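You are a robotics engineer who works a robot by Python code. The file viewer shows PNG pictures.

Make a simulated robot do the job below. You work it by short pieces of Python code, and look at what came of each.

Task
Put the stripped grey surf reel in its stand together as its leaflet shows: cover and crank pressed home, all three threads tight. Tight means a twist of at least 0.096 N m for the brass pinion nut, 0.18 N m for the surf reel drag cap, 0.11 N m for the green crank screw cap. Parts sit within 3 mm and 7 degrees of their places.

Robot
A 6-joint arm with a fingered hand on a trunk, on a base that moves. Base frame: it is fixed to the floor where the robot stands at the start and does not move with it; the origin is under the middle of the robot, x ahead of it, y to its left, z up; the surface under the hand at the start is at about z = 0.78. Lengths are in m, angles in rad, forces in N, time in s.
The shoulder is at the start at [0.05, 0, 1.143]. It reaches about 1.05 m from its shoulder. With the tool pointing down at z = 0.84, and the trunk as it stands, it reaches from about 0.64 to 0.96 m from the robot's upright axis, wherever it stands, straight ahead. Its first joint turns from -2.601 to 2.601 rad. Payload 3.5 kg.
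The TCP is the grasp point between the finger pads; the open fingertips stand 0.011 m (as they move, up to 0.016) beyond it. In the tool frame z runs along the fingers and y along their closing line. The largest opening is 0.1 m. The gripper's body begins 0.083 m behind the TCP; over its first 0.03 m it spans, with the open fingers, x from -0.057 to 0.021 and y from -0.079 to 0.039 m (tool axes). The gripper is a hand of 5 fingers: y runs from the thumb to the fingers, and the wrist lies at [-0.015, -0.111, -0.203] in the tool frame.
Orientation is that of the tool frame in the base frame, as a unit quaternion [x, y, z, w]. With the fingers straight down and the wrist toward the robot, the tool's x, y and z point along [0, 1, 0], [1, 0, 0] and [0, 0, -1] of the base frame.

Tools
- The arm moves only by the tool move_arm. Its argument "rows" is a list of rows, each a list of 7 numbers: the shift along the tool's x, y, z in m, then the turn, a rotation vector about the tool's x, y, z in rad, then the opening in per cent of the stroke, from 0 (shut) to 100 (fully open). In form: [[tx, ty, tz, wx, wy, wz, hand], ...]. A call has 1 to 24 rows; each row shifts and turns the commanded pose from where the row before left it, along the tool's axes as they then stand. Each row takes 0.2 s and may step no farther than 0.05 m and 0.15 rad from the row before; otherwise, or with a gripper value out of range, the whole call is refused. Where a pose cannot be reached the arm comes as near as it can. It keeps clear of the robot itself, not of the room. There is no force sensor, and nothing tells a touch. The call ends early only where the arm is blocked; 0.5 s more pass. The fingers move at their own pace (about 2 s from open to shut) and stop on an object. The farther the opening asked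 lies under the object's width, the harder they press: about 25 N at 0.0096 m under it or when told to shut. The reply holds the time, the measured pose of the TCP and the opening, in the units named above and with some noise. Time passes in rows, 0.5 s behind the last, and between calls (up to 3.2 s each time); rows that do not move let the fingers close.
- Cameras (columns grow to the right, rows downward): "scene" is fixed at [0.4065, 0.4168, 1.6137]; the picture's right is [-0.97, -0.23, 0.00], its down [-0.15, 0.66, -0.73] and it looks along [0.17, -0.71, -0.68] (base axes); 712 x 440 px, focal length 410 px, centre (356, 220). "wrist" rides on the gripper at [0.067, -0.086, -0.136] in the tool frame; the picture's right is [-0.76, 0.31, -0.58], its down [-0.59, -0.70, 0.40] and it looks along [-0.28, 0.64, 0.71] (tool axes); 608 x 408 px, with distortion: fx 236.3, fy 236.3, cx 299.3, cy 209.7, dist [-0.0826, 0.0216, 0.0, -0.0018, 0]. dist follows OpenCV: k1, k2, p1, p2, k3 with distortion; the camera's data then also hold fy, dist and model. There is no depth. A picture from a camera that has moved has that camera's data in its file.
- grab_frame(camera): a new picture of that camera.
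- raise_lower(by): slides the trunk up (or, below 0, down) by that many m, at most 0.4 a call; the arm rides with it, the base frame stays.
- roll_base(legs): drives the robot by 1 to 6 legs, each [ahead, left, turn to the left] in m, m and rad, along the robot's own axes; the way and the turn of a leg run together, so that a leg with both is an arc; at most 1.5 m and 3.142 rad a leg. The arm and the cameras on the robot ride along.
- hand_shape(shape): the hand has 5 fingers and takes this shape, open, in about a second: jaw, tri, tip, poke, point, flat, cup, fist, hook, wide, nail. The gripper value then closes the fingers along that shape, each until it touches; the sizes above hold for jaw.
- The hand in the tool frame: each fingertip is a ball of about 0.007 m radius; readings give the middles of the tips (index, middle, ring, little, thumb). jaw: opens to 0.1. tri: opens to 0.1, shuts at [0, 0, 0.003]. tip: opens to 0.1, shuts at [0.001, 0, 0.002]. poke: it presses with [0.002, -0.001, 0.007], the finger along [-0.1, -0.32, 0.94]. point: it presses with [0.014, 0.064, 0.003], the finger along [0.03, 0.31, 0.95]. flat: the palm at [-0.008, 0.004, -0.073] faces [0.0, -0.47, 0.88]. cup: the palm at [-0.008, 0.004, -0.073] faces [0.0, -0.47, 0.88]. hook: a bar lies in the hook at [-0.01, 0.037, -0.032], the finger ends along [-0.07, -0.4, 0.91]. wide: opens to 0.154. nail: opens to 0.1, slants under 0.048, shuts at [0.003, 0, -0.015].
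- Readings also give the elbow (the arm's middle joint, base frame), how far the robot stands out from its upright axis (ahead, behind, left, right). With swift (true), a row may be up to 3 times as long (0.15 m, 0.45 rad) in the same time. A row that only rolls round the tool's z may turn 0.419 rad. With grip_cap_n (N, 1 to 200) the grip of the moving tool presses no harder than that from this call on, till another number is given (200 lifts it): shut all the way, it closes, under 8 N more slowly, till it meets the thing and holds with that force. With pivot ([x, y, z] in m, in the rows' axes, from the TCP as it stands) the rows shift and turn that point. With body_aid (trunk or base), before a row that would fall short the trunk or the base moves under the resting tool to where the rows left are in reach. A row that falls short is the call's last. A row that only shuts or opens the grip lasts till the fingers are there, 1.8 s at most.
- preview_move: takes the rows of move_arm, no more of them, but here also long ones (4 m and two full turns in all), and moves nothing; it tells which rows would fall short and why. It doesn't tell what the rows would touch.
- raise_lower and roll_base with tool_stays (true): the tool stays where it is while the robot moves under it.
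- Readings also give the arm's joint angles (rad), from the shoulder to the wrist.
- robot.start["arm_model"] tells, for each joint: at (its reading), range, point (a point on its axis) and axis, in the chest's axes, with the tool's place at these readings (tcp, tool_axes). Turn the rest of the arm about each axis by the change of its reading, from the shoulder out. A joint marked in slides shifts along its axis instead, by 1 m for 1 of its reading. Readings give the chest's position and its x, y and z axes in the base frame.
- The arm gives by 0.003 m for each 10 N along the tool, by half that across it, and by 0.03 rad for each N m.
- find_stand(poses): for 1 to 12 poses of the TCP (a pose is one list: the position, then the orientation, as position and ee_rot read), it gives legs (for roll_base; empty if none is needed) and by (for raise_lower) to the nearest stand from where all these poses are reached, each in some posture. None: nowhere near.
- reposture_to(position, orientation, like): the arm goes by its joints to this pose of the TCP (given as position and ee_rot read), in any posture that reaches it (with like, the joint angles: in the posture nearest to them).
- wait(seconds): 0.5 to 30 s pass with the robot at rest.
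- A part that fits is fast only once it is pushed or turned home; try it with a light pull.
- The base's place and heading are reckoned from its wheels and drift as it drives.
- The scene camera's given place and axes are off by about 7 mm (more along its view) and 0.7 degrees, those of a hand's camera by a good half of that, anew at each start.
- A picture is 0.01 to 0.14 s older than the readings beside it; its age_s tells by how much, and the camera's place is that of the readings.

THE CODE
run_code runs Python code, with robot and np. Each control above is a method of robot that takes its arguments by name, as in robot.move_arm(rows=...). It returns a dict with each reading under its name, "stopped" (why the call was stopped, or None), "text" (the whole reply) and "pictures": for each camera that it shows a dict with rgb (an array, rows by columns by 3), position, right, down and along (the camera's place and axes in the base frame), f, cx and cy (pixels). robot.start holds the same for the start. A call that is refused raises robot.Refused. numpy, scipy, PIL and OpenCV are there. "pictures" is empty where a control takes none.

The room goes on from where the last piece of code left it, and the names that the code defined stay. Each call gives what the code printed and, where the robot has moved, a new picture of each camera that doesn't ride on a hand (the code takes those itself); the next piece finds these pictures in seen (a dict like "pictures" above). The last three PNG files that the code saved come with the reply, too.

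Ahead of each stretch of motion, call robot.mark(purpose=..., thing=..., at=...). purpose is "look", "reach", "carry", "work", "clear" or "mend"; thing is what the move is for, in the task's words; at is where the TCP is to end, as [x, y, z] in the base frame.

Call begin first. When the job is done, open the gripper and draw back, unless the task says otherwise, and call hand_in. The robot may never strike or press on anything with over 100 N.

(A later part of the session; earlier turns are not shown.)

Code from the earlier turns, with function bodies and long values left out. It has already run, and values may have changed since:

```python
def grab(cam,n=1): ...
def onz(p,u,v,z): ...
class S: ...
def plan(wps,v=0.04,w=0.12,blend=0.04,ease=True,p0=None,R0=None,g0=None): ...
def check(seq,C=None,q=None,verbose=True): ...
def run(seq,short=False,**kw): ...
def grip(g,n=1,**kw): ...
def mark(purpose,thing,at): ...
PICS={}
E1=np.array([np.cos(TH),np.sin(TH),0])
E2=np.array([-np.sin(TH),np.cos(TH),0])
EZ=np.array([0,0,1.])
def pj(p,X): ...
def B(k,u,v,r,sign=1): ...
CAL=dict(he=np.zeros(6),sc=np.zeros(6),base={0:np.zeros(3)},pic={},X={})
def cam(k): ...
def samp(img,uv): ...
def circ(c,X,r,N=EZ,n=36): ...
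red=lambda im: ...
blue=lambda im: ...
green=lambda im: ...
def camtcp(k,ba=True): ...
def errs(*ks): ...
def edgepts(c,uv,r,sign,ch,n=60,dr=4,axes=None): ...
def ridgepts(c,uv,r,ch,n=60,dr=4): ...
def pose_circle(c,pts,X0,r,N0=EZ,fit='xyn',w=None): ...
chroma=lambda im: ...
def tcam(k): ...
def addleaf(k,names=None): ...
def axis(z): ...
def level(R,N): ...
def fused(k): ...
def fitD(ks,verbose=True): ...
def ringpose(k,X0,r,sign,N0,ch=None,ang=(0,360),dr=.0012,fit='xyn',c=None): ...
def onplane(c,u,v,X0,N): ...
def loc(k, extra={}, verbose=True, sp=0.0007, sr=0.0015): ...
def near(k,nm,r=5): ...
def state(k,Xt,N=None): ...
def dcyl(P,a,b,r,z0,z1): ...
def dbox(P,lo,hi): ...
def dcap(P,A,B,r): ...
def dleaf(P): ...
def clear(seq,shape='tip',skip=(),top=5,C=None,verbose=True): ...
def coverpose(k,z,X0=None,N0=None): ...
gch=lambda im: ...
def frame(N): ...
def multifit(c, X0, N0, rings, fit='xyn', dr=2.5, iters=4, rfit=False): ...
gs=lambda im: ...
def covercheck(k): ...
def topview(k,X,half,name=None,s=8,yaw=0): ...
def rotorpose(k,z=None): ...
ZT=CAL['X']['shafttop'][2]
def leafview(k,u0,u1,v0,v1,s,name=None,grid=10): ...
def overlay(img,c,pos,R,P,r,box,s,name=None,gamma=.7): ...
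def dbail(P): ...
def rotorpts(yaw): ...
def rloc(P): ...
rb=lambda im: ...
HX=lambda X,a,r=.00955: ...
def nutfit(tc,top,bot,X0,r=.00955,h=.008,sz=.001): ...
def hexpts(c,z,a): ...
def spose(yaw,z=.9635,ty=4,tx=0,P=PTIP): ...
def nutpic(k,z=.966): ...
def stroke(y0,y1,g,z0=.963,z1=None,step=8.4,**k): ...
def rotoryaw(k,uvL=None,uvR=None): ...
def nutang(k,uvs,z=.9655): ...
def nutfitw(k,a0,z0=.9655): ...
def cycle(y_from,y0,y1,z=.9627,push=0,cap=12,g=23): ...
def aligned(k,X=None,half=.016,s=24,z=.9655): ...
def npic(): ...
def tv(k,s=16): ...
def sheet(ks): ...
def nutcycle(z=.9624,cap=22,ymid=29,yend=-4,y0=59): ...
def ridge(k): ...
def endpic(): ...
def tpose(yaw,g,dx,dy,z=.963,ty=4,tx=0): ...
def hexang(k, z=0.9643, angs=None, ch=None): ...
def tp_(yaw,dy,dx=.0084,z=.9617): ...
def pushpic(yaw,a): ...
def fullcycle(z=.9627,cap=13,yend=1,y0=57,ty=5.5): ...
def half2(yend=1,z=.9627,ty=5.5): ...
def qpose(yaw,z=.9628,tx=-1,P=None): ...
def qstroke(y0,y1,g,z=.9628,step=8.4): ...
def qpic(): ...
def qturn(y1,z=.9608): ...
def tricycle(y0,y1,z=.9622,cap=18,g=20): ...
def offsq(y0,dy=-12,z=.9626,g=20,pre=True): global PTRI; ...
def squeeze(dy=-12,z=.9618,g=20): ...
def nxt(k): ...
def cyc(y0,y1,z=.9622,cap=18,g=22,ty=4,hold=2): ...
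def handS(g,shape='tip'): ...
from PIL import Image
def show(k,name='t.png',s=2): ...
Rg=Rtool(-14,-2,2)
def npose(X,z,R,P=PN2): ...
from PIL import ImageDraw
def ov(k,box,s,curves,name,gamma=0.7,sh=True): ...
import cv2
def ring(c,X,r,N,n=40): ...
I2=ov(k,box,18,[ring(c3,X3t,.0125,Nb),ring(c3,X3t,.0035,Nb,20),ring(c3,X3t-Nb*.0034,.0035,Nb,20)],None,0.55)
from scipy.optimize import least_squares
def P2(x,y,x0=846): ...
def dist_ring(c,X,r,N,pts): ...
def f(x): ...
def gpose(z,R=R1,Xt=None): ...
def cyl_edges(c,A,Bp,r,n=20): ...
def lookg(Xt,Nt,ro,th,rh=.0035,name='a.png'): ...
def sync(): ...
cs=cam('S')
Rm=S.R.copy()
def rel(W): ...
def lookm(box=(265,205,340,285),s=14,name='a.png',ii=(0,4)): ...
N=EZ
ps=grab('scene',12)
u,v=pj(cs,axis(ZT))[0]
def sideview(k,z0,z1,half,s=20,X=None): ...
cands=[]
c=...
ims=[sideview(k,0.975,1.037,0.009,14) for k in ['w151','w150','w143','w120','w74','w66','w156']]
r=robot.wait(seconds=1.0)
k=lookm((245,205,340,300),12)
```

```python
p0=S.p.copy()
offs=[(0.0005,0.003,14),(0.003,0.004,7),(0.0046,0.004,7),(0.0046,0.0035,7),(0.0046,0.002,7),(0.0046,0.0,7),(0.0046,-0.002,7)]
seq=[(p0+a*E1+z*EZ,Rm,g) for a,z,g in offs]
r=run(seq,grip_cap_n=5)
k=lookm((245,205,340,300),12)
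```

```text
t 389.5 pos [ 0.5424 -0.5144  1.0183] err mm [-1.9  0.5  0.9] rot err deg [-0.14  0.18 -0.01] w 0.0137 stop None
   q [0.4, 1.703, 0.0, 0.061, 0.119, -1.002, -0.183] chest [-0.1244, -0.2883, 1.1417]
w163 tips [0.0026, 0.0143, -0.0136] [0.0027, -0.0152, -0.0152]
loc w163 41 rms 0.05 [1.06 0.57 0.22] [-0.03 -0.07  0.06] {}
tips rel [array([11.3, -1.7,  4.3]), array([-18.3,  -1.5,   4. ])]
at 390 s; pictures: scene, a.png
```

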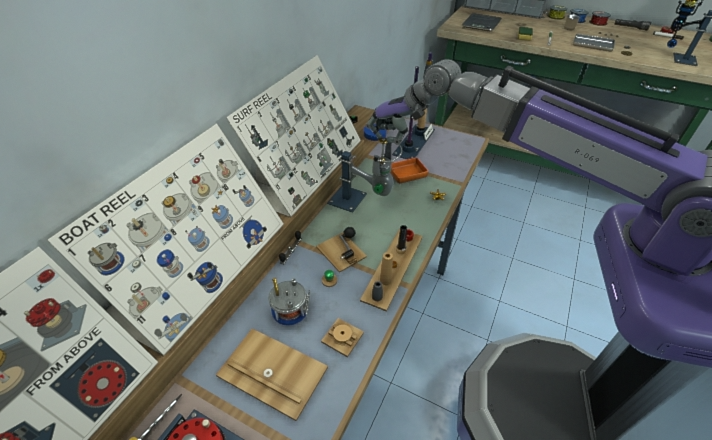

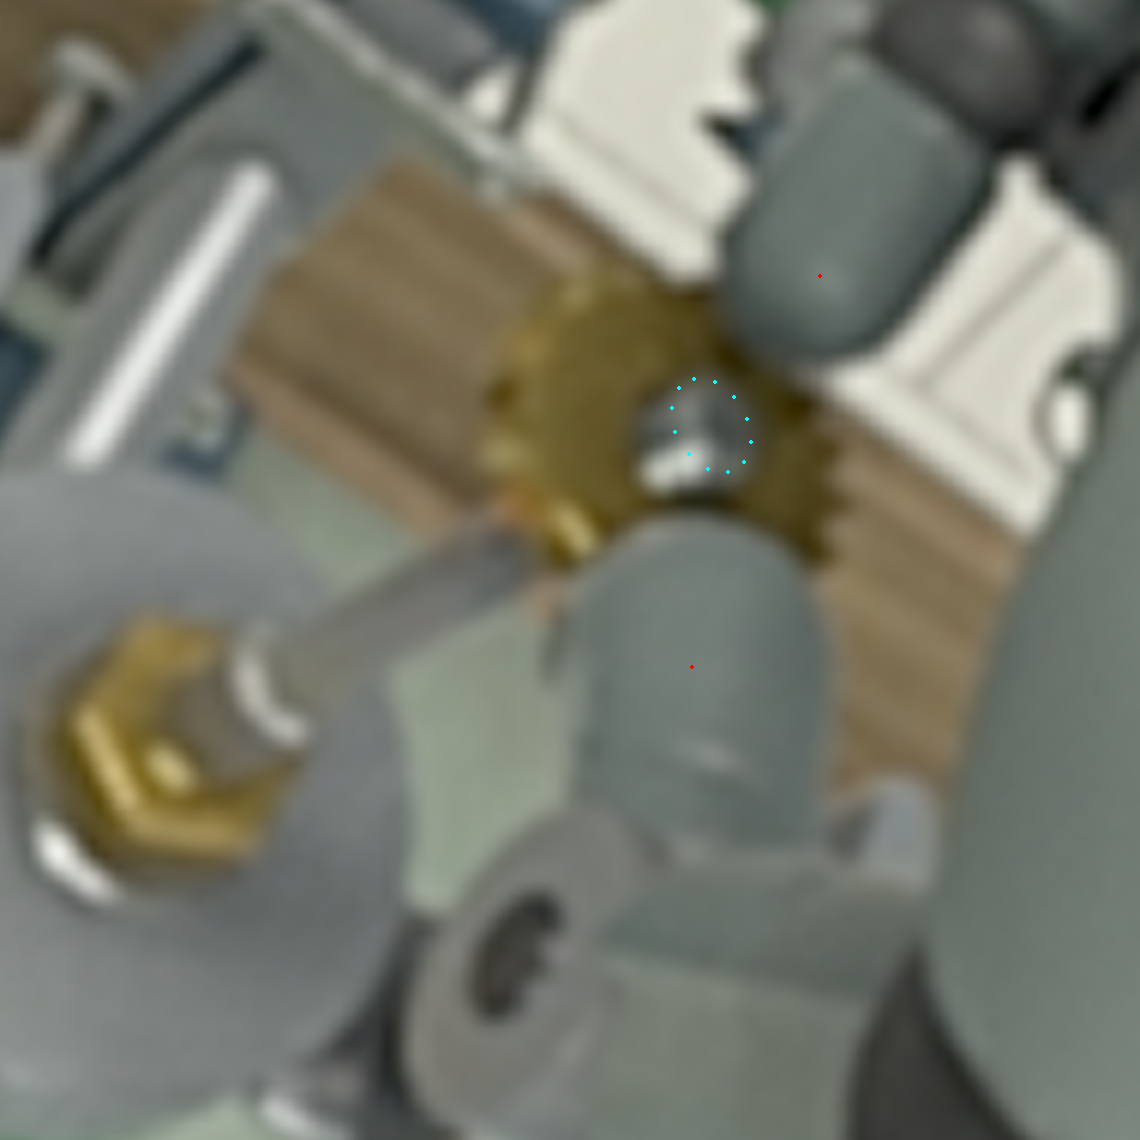

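```python
ims=[sideview(k,1.008,1.040,0.015,20) for k in ['w161','w162','w163']]
I=Image.fromarray((np.clip(np.hstack(ims)/255,0,1)**0.6*255).astype(np.uint8)); d=ImageDraw.Draw(I)
for z in np.arange(1.010,1.040,0.005):
    y=(1.040-z)*1000*20; d.line([0,y,1800,y],fill='red',width=1); d.text((2,y),'%.3f'%z)
I.save('a.png')
print(S.last['text'])
```

```text
clock: 389.5
position: [0.5424, -0.5144, 1.0183]
ee_rot: [0.788, 0.614, 0.02, 0.026]
grip_width: 0.0137
shape: nail
fingertips: [[0.0026, 0.0143, -0.0136], [-0.0083, -0.0144, -0.0458], [-0.023, -0.0187, -0.0526], [-0.0324, -0.0172, -0.0604], [0.0027, -0.0152, -0.0152]]
joint angles: [0.4, 1.703, 0.0, 0.061, 0.119, -1.002, -0.183]
elbow: [0.3262, -0.4632, 1.2025]
joints allow a turn about the tool's z of: [2.094, -1.047]
trunk travel left (down, up): [-0.638, 0.072]
robot x, y, heading: [-0.124, -0.2905, -0.002]
stands out: [0.724, 0.342, 0.31, 0.31]
chest position: [-0.1244, -0.2883, 1.1417]
chest axes: [[1.0, -0.0016, -0.0003], [0.0016, 1.0, -0.0001], [0.0003, 0.0001, 1.0]]
at 390 s; pictures: a.png
```

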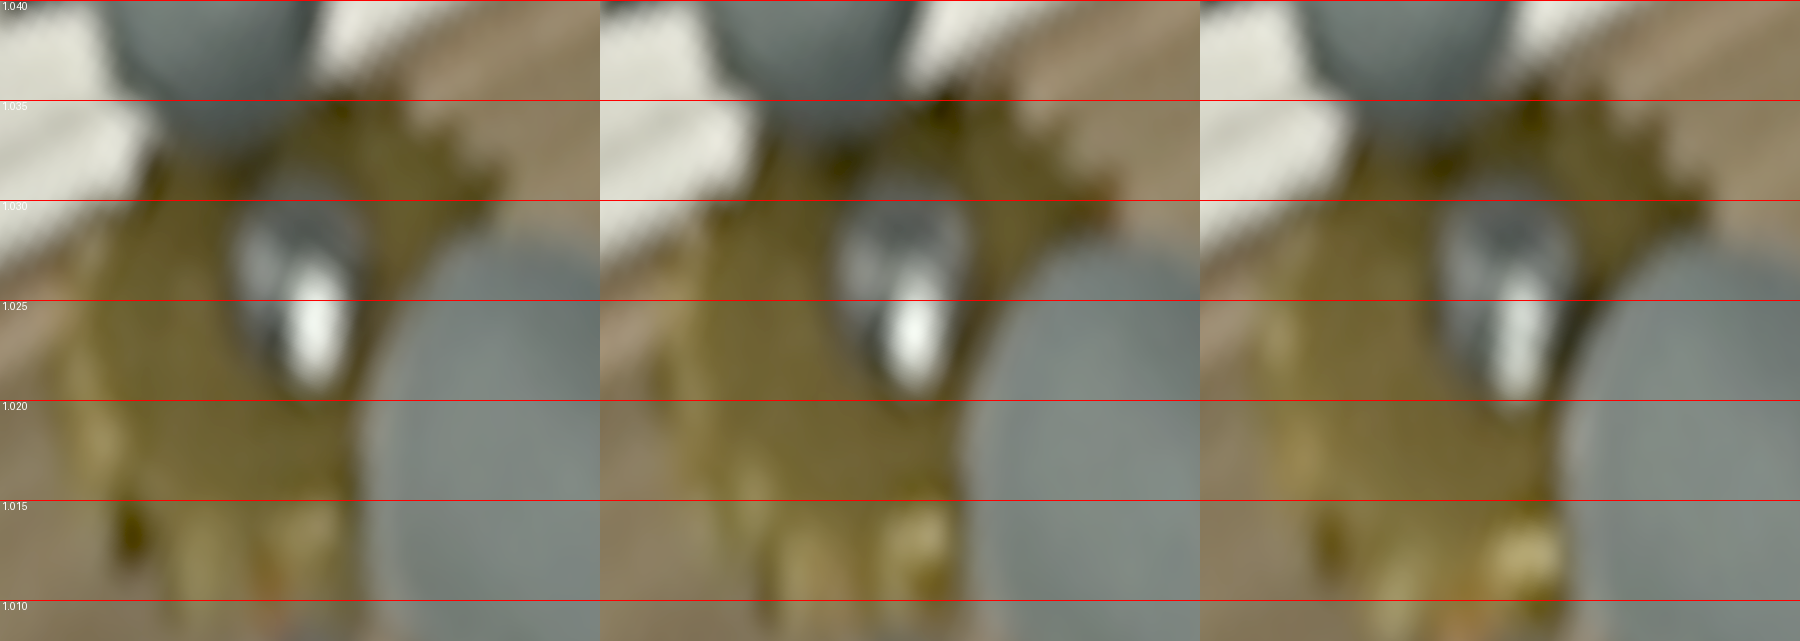

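```python
p1=S.p+0.0033*E1+0.0012*E2+0.001*EZ
seq=[(S.p+(p1-S.p)*0.6,Rm,12),(p1,Rm,12),(p1,Rm,7),(p1,Rm,7),(p1,Rm,7)]
seq[0]=(seq[0][0],Rm,7); seq[1]=(p1,Rm,7)
r=run(seq,grip_cap_n=8)
k=lookm((245,205,340,300),12)
```

```text
t 390.6 pos [ 0.5447 -0.5131  1.0176] err mm [-3.1  1.4 -0.8] rot err deg [-0.12  0.34  0.08] w 0.0134 stop None
   q [0.4, 1.703, 0.0, 0.063, 0.119, -1.004, -0.182] chest [-0.1244, -0.2886, 1.1408]
w164 tips [0.0046, 0.0138, -0.0149] [0.002, -0.0158, -0.0144]
loc w164 41 rms 0.05 [ 0.73 -0.25 -0.4 ] [0.01 0.02 0.03] {}
tips rel [array([11.9,  0.6,  5.9]), array([-17.6,  -1.9,   3.5])]
at 391 s; pictures: scene, a.png
```

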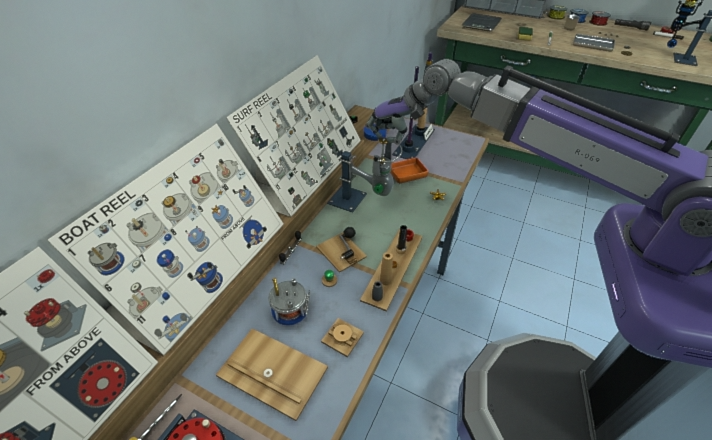

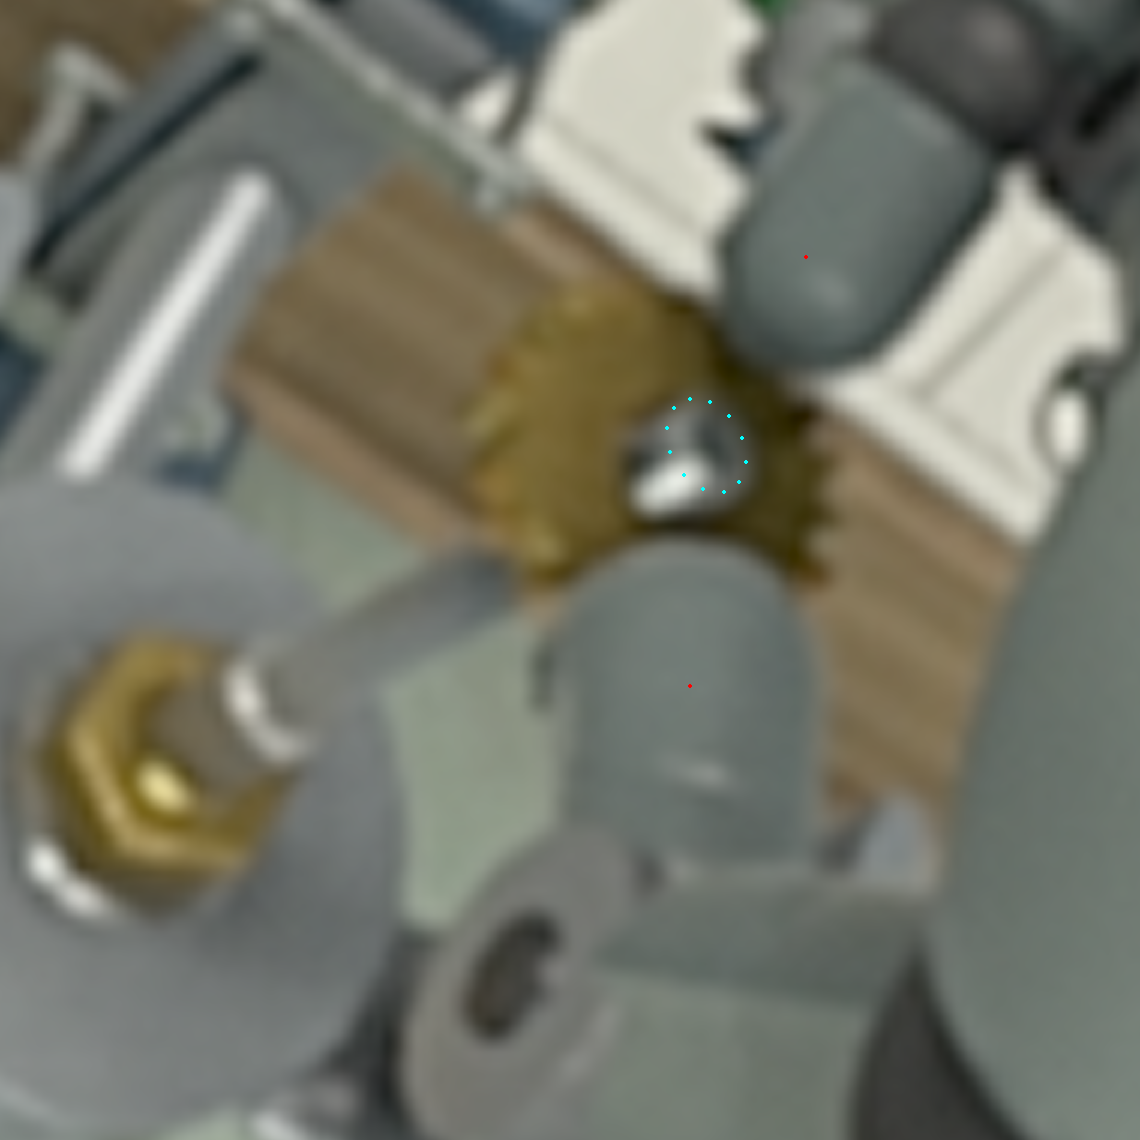

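```python
p1=S.p-0.0036*E1+0.0003*E2
seq=[(p1,Rm,7),(p1,Rm,25),(p1,Rm,25)]
r=run(seq,grip_cap_n=5)
k=lookm((235,205,340,305),11)
```

```text
t 392.5 pos [ 0.5448 -0.5138  1.0178] err mm [ 0.4 -0.4 -0.6] rot err deg [-0.12  0.34 -0.08] w 0.0256 stop None
   q [0.398, 1.703, 0.0, 0.061, 0.117, -1.004, -0.18] chest [-0.1241, -0.2894, 1.1422]
w165 tips [0.0019, 0.0202, -0.0139] [0.0021, -0.021, -0.0147]
loc w165 41 rms 0.05 [ 0.49 -0.95 -0.37] [-0.07 -0.03  0.01] {}
tips rel [array([18.1, -1. ,  5.5]), array([-23.1,  -0.7,   3.7])]
at 393 s; pictures: scene, a.png
```

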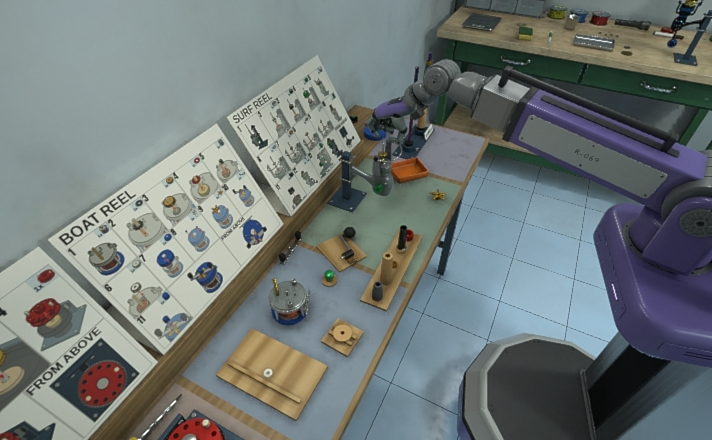

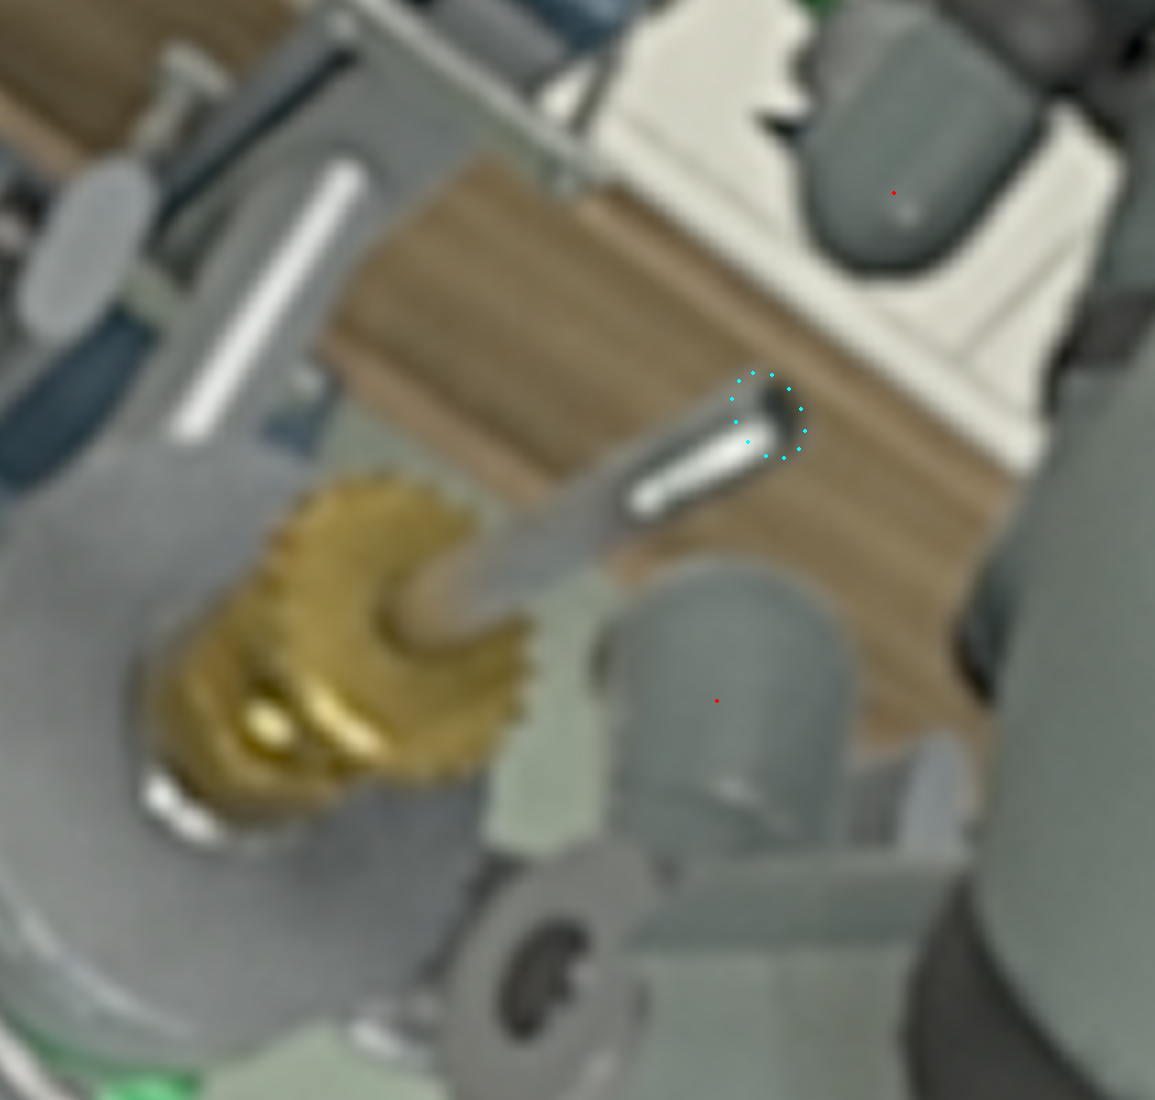

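```python
c=cam(k)
I1=ov(k,(245,238,295,288),17,[ring(c,axis(0.9835),.0122,EZ),ring(c,axis(0.9801),.0122,EZ),ring(c,axis(0.9835),.0033,EZ,16)],None,0.8)
I2=ov(k,(200,200,330,330),6.54,[pj(c,rotorpts(-104))],None,0.8)
A1,A2=np.array(I1),np.array(I2); h=min(len(A1),len(A2))
Image.fromarray(np.hstack([A1[:h],A2[:h]])).save('a.png')
```

```text
Traceback (most recent call last):
  File "code210", line 3, in <module>
    I2=ov(k,(200,200,330,330),6.54,[pj(c,rotorpts(-104))],None,0.8)
                                    ~~^^^^^^^^^^^^^^^^^^
  File "code15", line 3, in pj
    c=(np.atleast_2d(X)-p['position'])@Rc(p);x=c[:,0]/c[:,2];y=c[:,1]/c[:,2];r2=x*x+y*y;D=KD(p)[1]
       ~~~~~~~~~~~~~~~~^~~~~~~~~~~~~~
TypeError: unsupported operand type(s) for -: 'dict' and 'float'
at 393 s; pictures: none, as the robot has not moved
```

```python
rp=rotorpts(-104); print({n:np.shape(v) for n,v in rp.items()})
def rotov(c,yaw=-104): return [pj(c,np.array(v).reshape(-1,3)) for v in rotorpts(yaw).values()]
I2=ov(k,(200,200,330,330),6.54,rotov(c),None,0.8)
A1,A2=np.array(I1),np.array(I2); h=min(len(A1),len(A2))
Image.fromarray(np.hstack([A1[:h],A2[:h]])).save('a.png')
```

```text
{'roller': (3,), 'hingeL': (3,), 'armR': (3,), 'armL': (3,)}
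at 393 s; pictures: a.png
```

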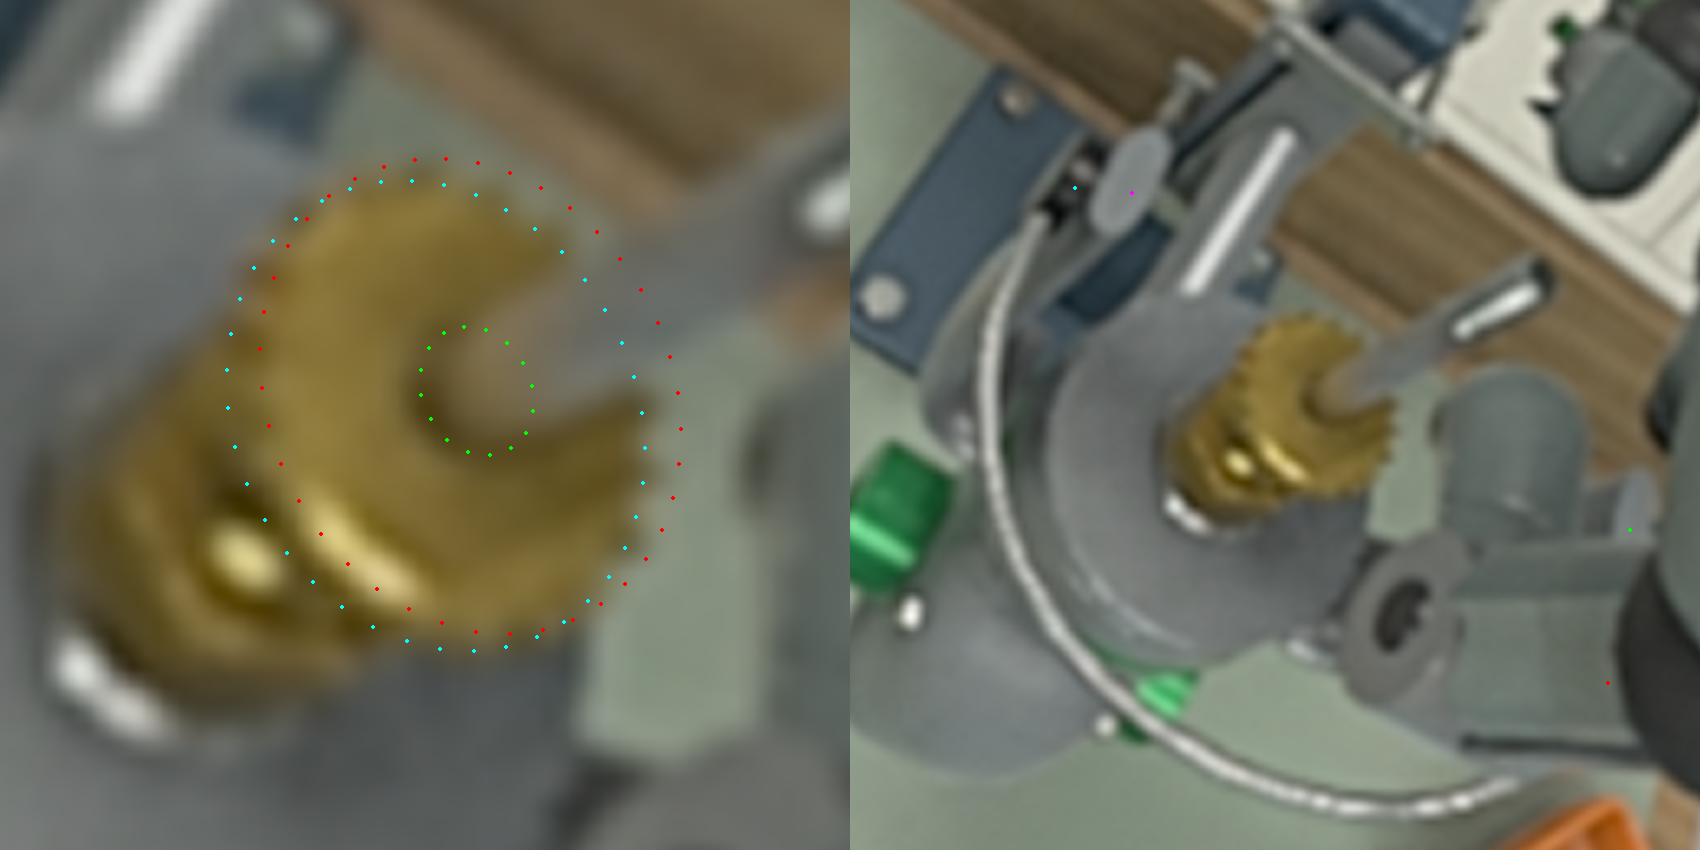

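```python
XWs=CAL['X']['washerS'].copy()
PN3=np.array([0.003,0.0008,-0.0148])
pw=npose(XWs,0.806,Rg,PN3)
mark('reach','white washer',npose(XWs,0.7942,Rg,PN3))
wps=[(S.p+[0,0,0.035],S.R,25,0.03),(np.array([0.585,-0.33,1.065]),Rg,20,0.045),(pw+[-0.005,-0.025,0.14],Rg,20,0.045),(pw+[0,0,0.04],Rg,20,0.035),(pw,Rg,20,0.015)]
seq=plan(wps); print(len(seq)); check(seq); clear(seq,'nail')
```

```text
21
n 21 max ik err 0.0 qmin [-0.5   1.36  0.    0.06 -0.55 -1.11 -0.18] qmax [ 0.4   1.79  0.    0.26  0.12 -0.89  1.01] max dq 0.09
  clear: table 18(thumb@20), shaft 19(index@0), bail 42(thumb@0), boat 51(palm@20), armL 54(thumb@0)
at 393 s; pictures: none, as the robot has not moved
```

```python
r=run(seq,grip_cap_n=5)
k=npic(); c=cam(k); uv=pj(c,XWs)[0]; print(uv)
ov(k,(255,195,340,300),10,[[uv]],'a.png',0.8)
```

```text
t 397.8 pos [0.6751 0.051  0.7893] err mm [-1.2  1.1 -1.8] rot err deg [-0.08  0.3  -0.09] w 0.02 stop None
   q [-0.503, 1.36, 0.0, 0.255, -0.548, -0.89, 1.007] chest [-0.1233, -0.2866, 1.1425]
w166 tips [0.0034, 0.0167, -0.0143] [0.0031, -0.018, -0.0148]
[297.5768 244.9507]
at 398 s; pictures: scene, a.png
```

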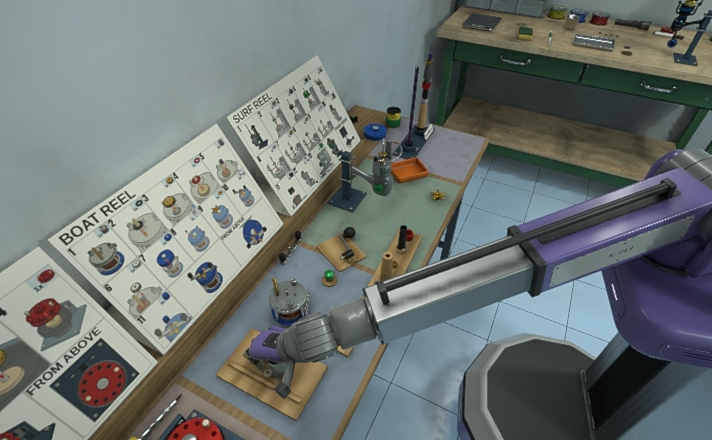

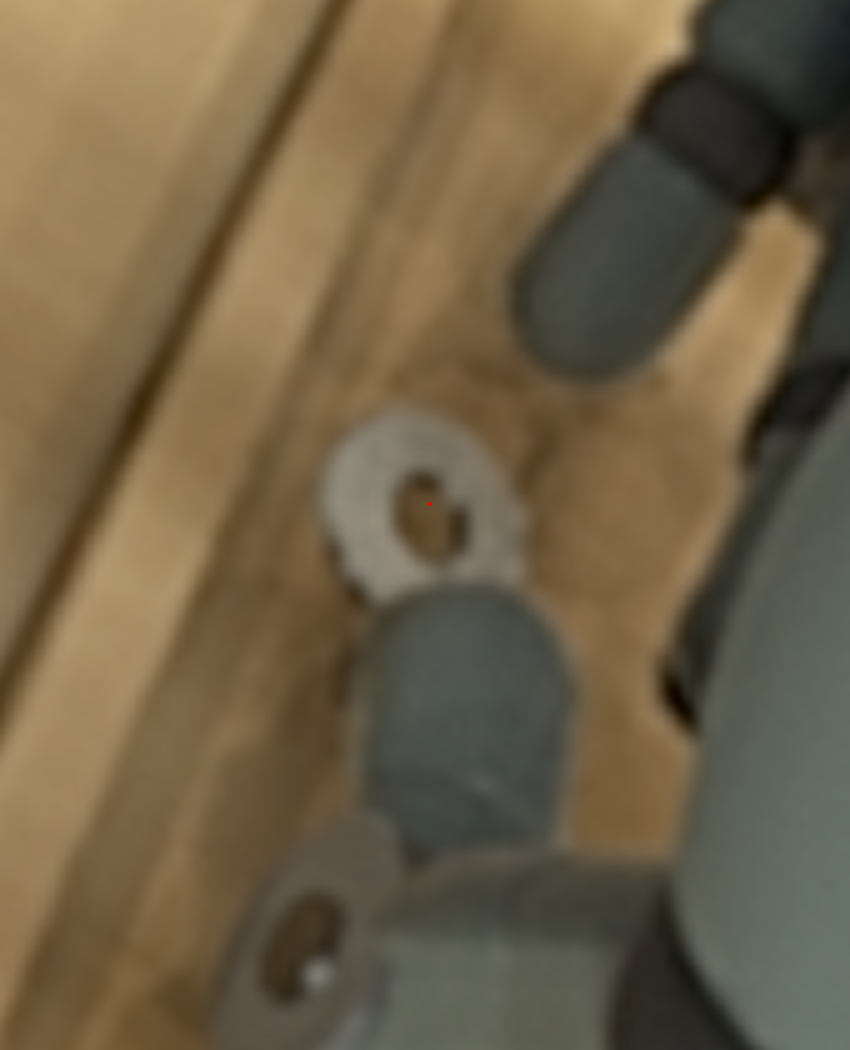

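```python
bw=B(k,297.5,246.3,3.5,-1); print(bw)
try: loc(k,{'washerS':bw})
except Exception as e: print('locerr',e)
tp,Rt=camtcp(k); print('tcp',tp,'meas',PICS[k]['tcp'],'cmd',S.p)
c=cam(k); Xw=onz(c,*bw,0.7888); print(Xw,'tool',Rt.T@(Xw-tp))
want=npose(Xw,0.7942,Rt,PN3); print('want',want,'delta from tcp',want-tp)
ov(k,(277,228,317,262),24,[ring(c,Xw+[0,0,.0007],.00875,EZ),ring(c,Xw+[0,0,.0007],.0033,EZ,20),ring(c,Xw-[0,0,.0007],.0033,EZ,20)],'a.png',0.8)
```

```text
[298.5639 247.0209]
loc w166 6 rms 0.11 [0.67 1.05 0.28] [ 0.1  -0.22 -0.12] {'washerS': array([-0.2, -0.2])}
tcp [0.6752 0.0508 0.7886] meas [0.6751 0.051  0.7893] cmd [0.6763 0.0499 0.7911]
[0.6775 0.0516 0.7888] tool [ 0.0014  0.002  -0.0001]
want [0.6766 0.0493 0.7793] delta from tcp [ 0.0013 -0.0015 -0.0093]
at 398 s; pictures: a.png
```

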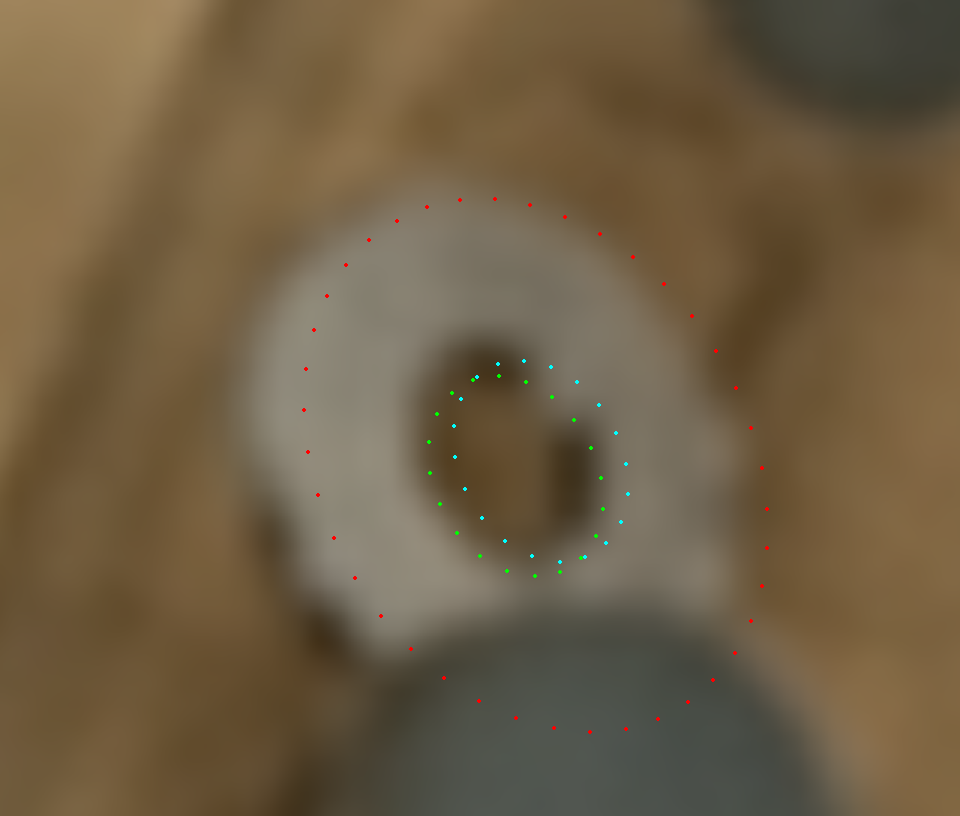

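```python
p1=npose(XWs,0.7940,Rg,PN3)+[0.0003,-0.0003,0]
seq=[(S.p+(p1-S.p)*t,Rg,20) for t in (0.45,0.8,1.0,1.0)]
r=run(seq,grip_cap_n=5)
r=grip(0,1,grip_cap_n=5)
k0=npic()
I1=ov(k0,(277,220,322,265),18,[],None,0.7); I1.save('a.png')
```

```text
t 398.6 pos [0.6728 0.0512 0.7802] err mm [-3.8  1.6  1.1] rot err deg [-0.01  0.21 -0.09] w 0.0208 stop None
   q [-0.501, 1.349, 0.0, 0.257, -0.553, -0.878, 1.014] chest [-0.1244, -0.2871, 1.1426]
t 399.4 pos [0.6728 0.0511 0.7801] err mm [-3.8  1.5  1. ] rot err deg [ 0.08  0.28 -0.16] w 0.0113 stop None
w167 tips [0.0038, 0.0125, -0.0151] [0.0035, -0.0142, -0.0144]
at 399 s; pictures: scene, a.png
```

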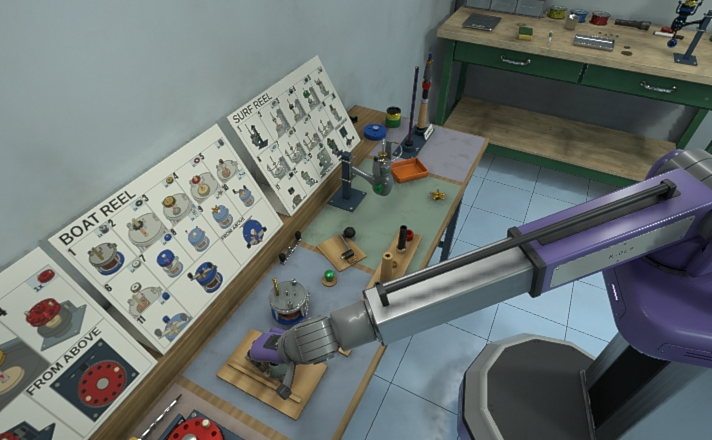

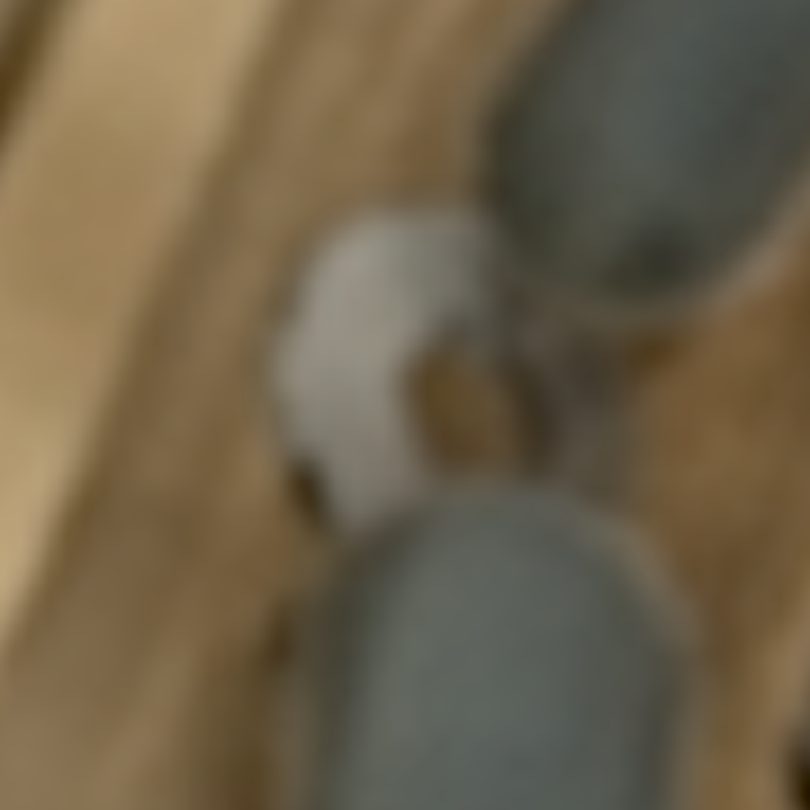

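```python
mark('carry','white washer',npose(axis(1.036),1.025,Rg,PN3))
p0=S.p+[-0.0015,0.0005,0]
seq=[(p0+[0,0,dz],Rg,0) for dz in (0.004,0.011,0.019,0.027,0.035)]
r=run(seq,grip_cap_n=5)
k=npic()
I2=ov(k,(277,220,322,265),18,[],None,0.7); Image.fromarray(np.hstack([np.array(I1),np.array(I2)])).save('a.png')
```

```text
t 400.8 pos [0.6733 0.0497 0.8131] err mm [-1.8 -0.4 -1. ] rot err deg [ 0.06  0.12 -0.09] w 0.0096 stop None
   q [-0.504, 1.393, 0.0, 0.248, -0.536, -0.918, 0.988] chest [-0.1234, -0.2865, 1.1431]
w168 tips [0.0038, 0.0125, -0.0151] [0.0042, -0.0136, -0.0163]
at 401 s; pictures: scene, a.png
```

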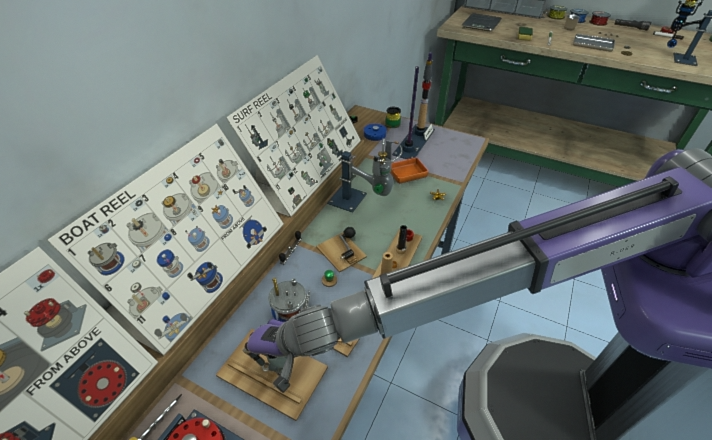

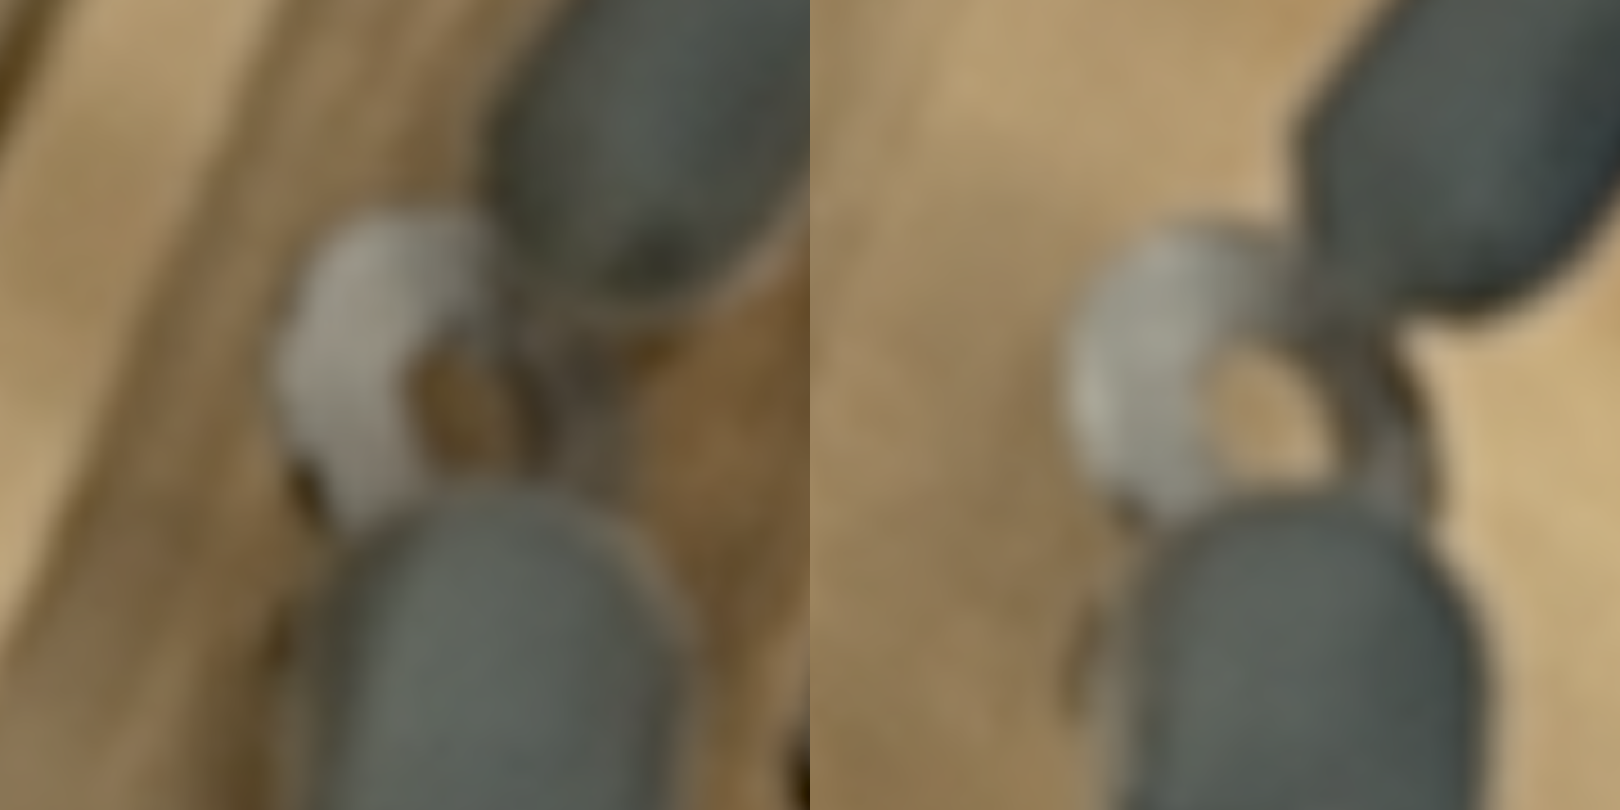

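```python
def Pq(x,y,x0=810,u0=277,v0=220,s=18): return (u0+(x-x0-s/2+.5)/s,v0+(y-s/2+.5)/s)
ct=tcam(k)
bo=[Pq(*p) for p in [(1060,400),(1073,320),(1118,245),(1080,475)]]
to=[Pq(*p) for p in [(1200,213),(1405,338),(1432,420),(1442,490)]]
hi_t=[Pq(*p) for p in [(1198,400),(1222,465),(1212,360)]]
hi_b=[Pq(*p) for p in [(1340,440),(1312,375),(1270,342)]]
th=0.0015
for fixN in (True,False):
    def f(x):
        X=x[:3]*1e-3; N=np.array([x[3],x[4],-1.]); N/=np.linalg.norm(N); ro,ri=x[5]*1e-3,x[6]*1e-3
        e=dist_ring(ct,X,ro,N,to)+dist_ring(ct,X-N*th,ro,N,bo)+dist_ring(ct,X,ri,N,hi_t)+dist_ring(ct,X-N*th,ri,N,hi_b)
        w=100 if fixN else 1
        e+=[(x[2]+9.4)/0.5*0.3,(x[3]-.034)/0.2*.3*w,(x[4]-.033)/0.1*.3*w]
        return e
    s=least_squares(f,[4,1.3,-9.4,.034,.033,9,3.5],diff_step=1e-2); print(s.x,np.round(s.fun,2))
X=s.x[:3]*1e-3; N=np.array([s.x[3],s.x[4],-1.]); N/=np.linalg.norm(N); ro,ri=s.x[5]*1e-3,s.x[6]*1e-3
ov(k,(277,220,322,265),20,[ring(ct,X,ro,N),ring(ct,X,ri,N,20),ring(ct,X-N*th,ri,N,20),ring(ct,X-N*th,ro,N)],'a.png',0.7)
```

```text
[ 4.4331  0.6215 -9.4125  0.0339  0.033   8.7446  3.8383] [-0.14 -0.33 -0.6  -0.29  0.42  0.1   0.32  0.33 -0.29 -0.09 -0.74  0.64  0.45  0.25 -0.01 -0.02 -0.  ]
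[ 4.221   0.4865 -9.3452 -0.0331  0.0157  8.9932  3.9963] [-0.3  -0.33 -0.51 -0.26  0.51  0.23  0.25  0.25 -0.21 -0.34 -0.55  0.65  0.45  0.18  0.03 -0.1  -0.05]
at 401 s; pictures: a.png
```

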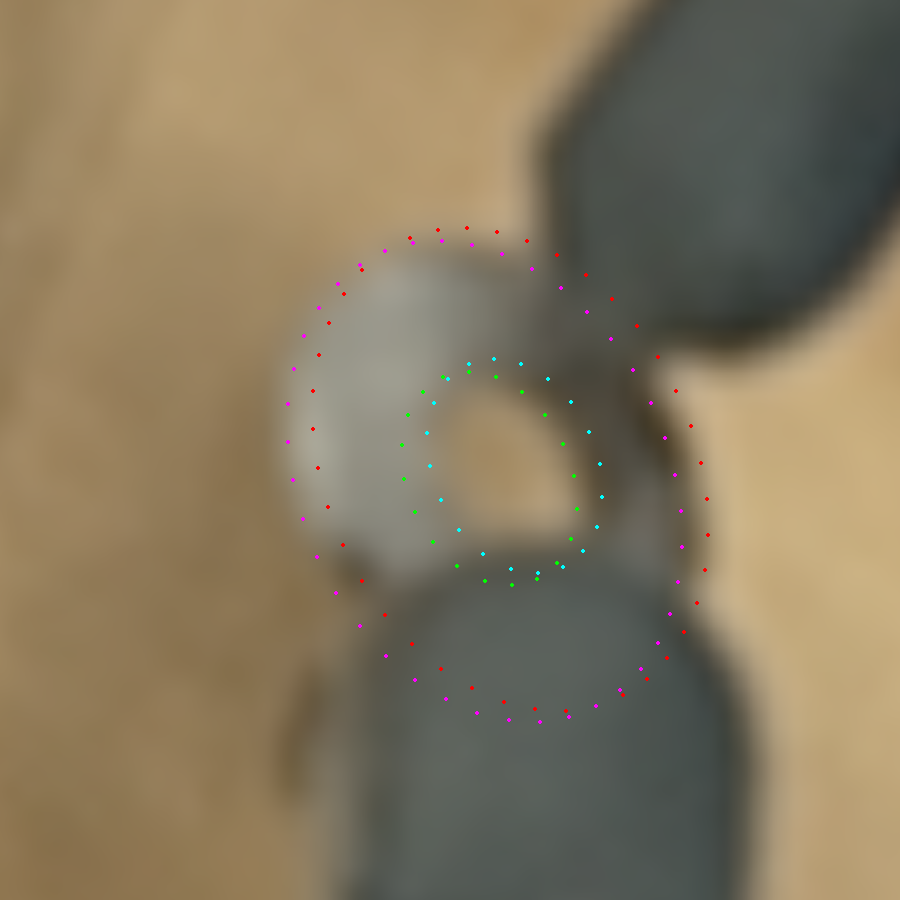

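```python
XWt=np.array([0.0043,0.0005,-0.0094]); NWt=np.array([0.01,0.025,-1.]); NWt/=np.linalg.norm(NWt)
R1=level(Rg,NWt)
pe=axis(ZT+0.0015+0.004)-R1@XWt
wps=[(S.p+[-.01,-.015,.11],Rg,0,0.035),(np.array([0.585,-0.33,1.06]),R1,0,0.04),(pe+[0,0,0.024],R1,0,0.025),(pe,R1,0,0.007)]
seq=plan(wps); print(len(seq)); check(seq); clear(seq,'nail')
r=run(seq,grip_cap_n=5)
def lookw(Xt,Nt,ro,th,rh,name='a.png',box=(270,220,325,270),s=20):
    k=npic(); loc(k); state(k,Xt,Nt); c=cam(k); ct=tcam(k)
    I1=ov(k,box,s*0.8,[ring(ct,Xt,ro,Nt),ring(ct,Xt,rh,Nt,20),ring(ct,Xt-Nt*th,rh,Nt,20),ring(c,axis(ZT),.003,EZ,16),cyl_edges(c,axis(0.99),axis(ZT),.003,12)],None,0.7)
    I2=ov(k,box,s*0.8,[],None,0.7); Image.fromarray(np.hstack([np.array(I1),np.array(I2)])).save(name)
    return k
k=lookw(XWt,NWt,.0089,.0015,.0036)
```

```text
25
n 25 max ik err 0.0 qmin [-0.5   1.42  0.    0.07 -0.53 -1.11 -0.19] qmax [ 0.41  1.78  0.    0.24  0.13 -0.93  0.97] max dq 0.08
  clear: shaft 4(index@24), bail 37(thumb@24), armR 45(thumb@24), armL 46(thumb@24), table 60(thumb@0)
t 406.7 pos [ 0.5438 -0.5142  1.0269] err mm [-1.   0.7  0.2] rot err deg [-0.19  0.38 -0.02] w 0.0084 stop None
   q [0.401, 1.726, 0.0, 0.073, 0.119, -1.072, -0.18] chest [-0.1243, -0.2887, 1.1424]
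t 407.3 pos [ 0.5441 -0.5146  1.0231] err mm [-0.7  0.3 -0.5] rot err deg [-0.19  0.38 -0.02] w 0.0085 stop None
   q [0.401, 1.721, 0.0, 0.073, 0.119, -1.065, -0.182] chest [-0.1243, -0.2887, 1.1424]
w169 tips [0.0038, 0.0125, -0.0151] [0.0026, -0.0139, -0.0148]
loc w169 41 rms 0.05 [ 0.01 -0.14 -0.48] [-0.06  0.04  0.  ] {}
part at [ 0.5458 -0.5108  1.033 ] off axis mm [-0.3  0.2] [0.006 0.004 1.   ]
at 407 s; pictures: scene, a.png
```

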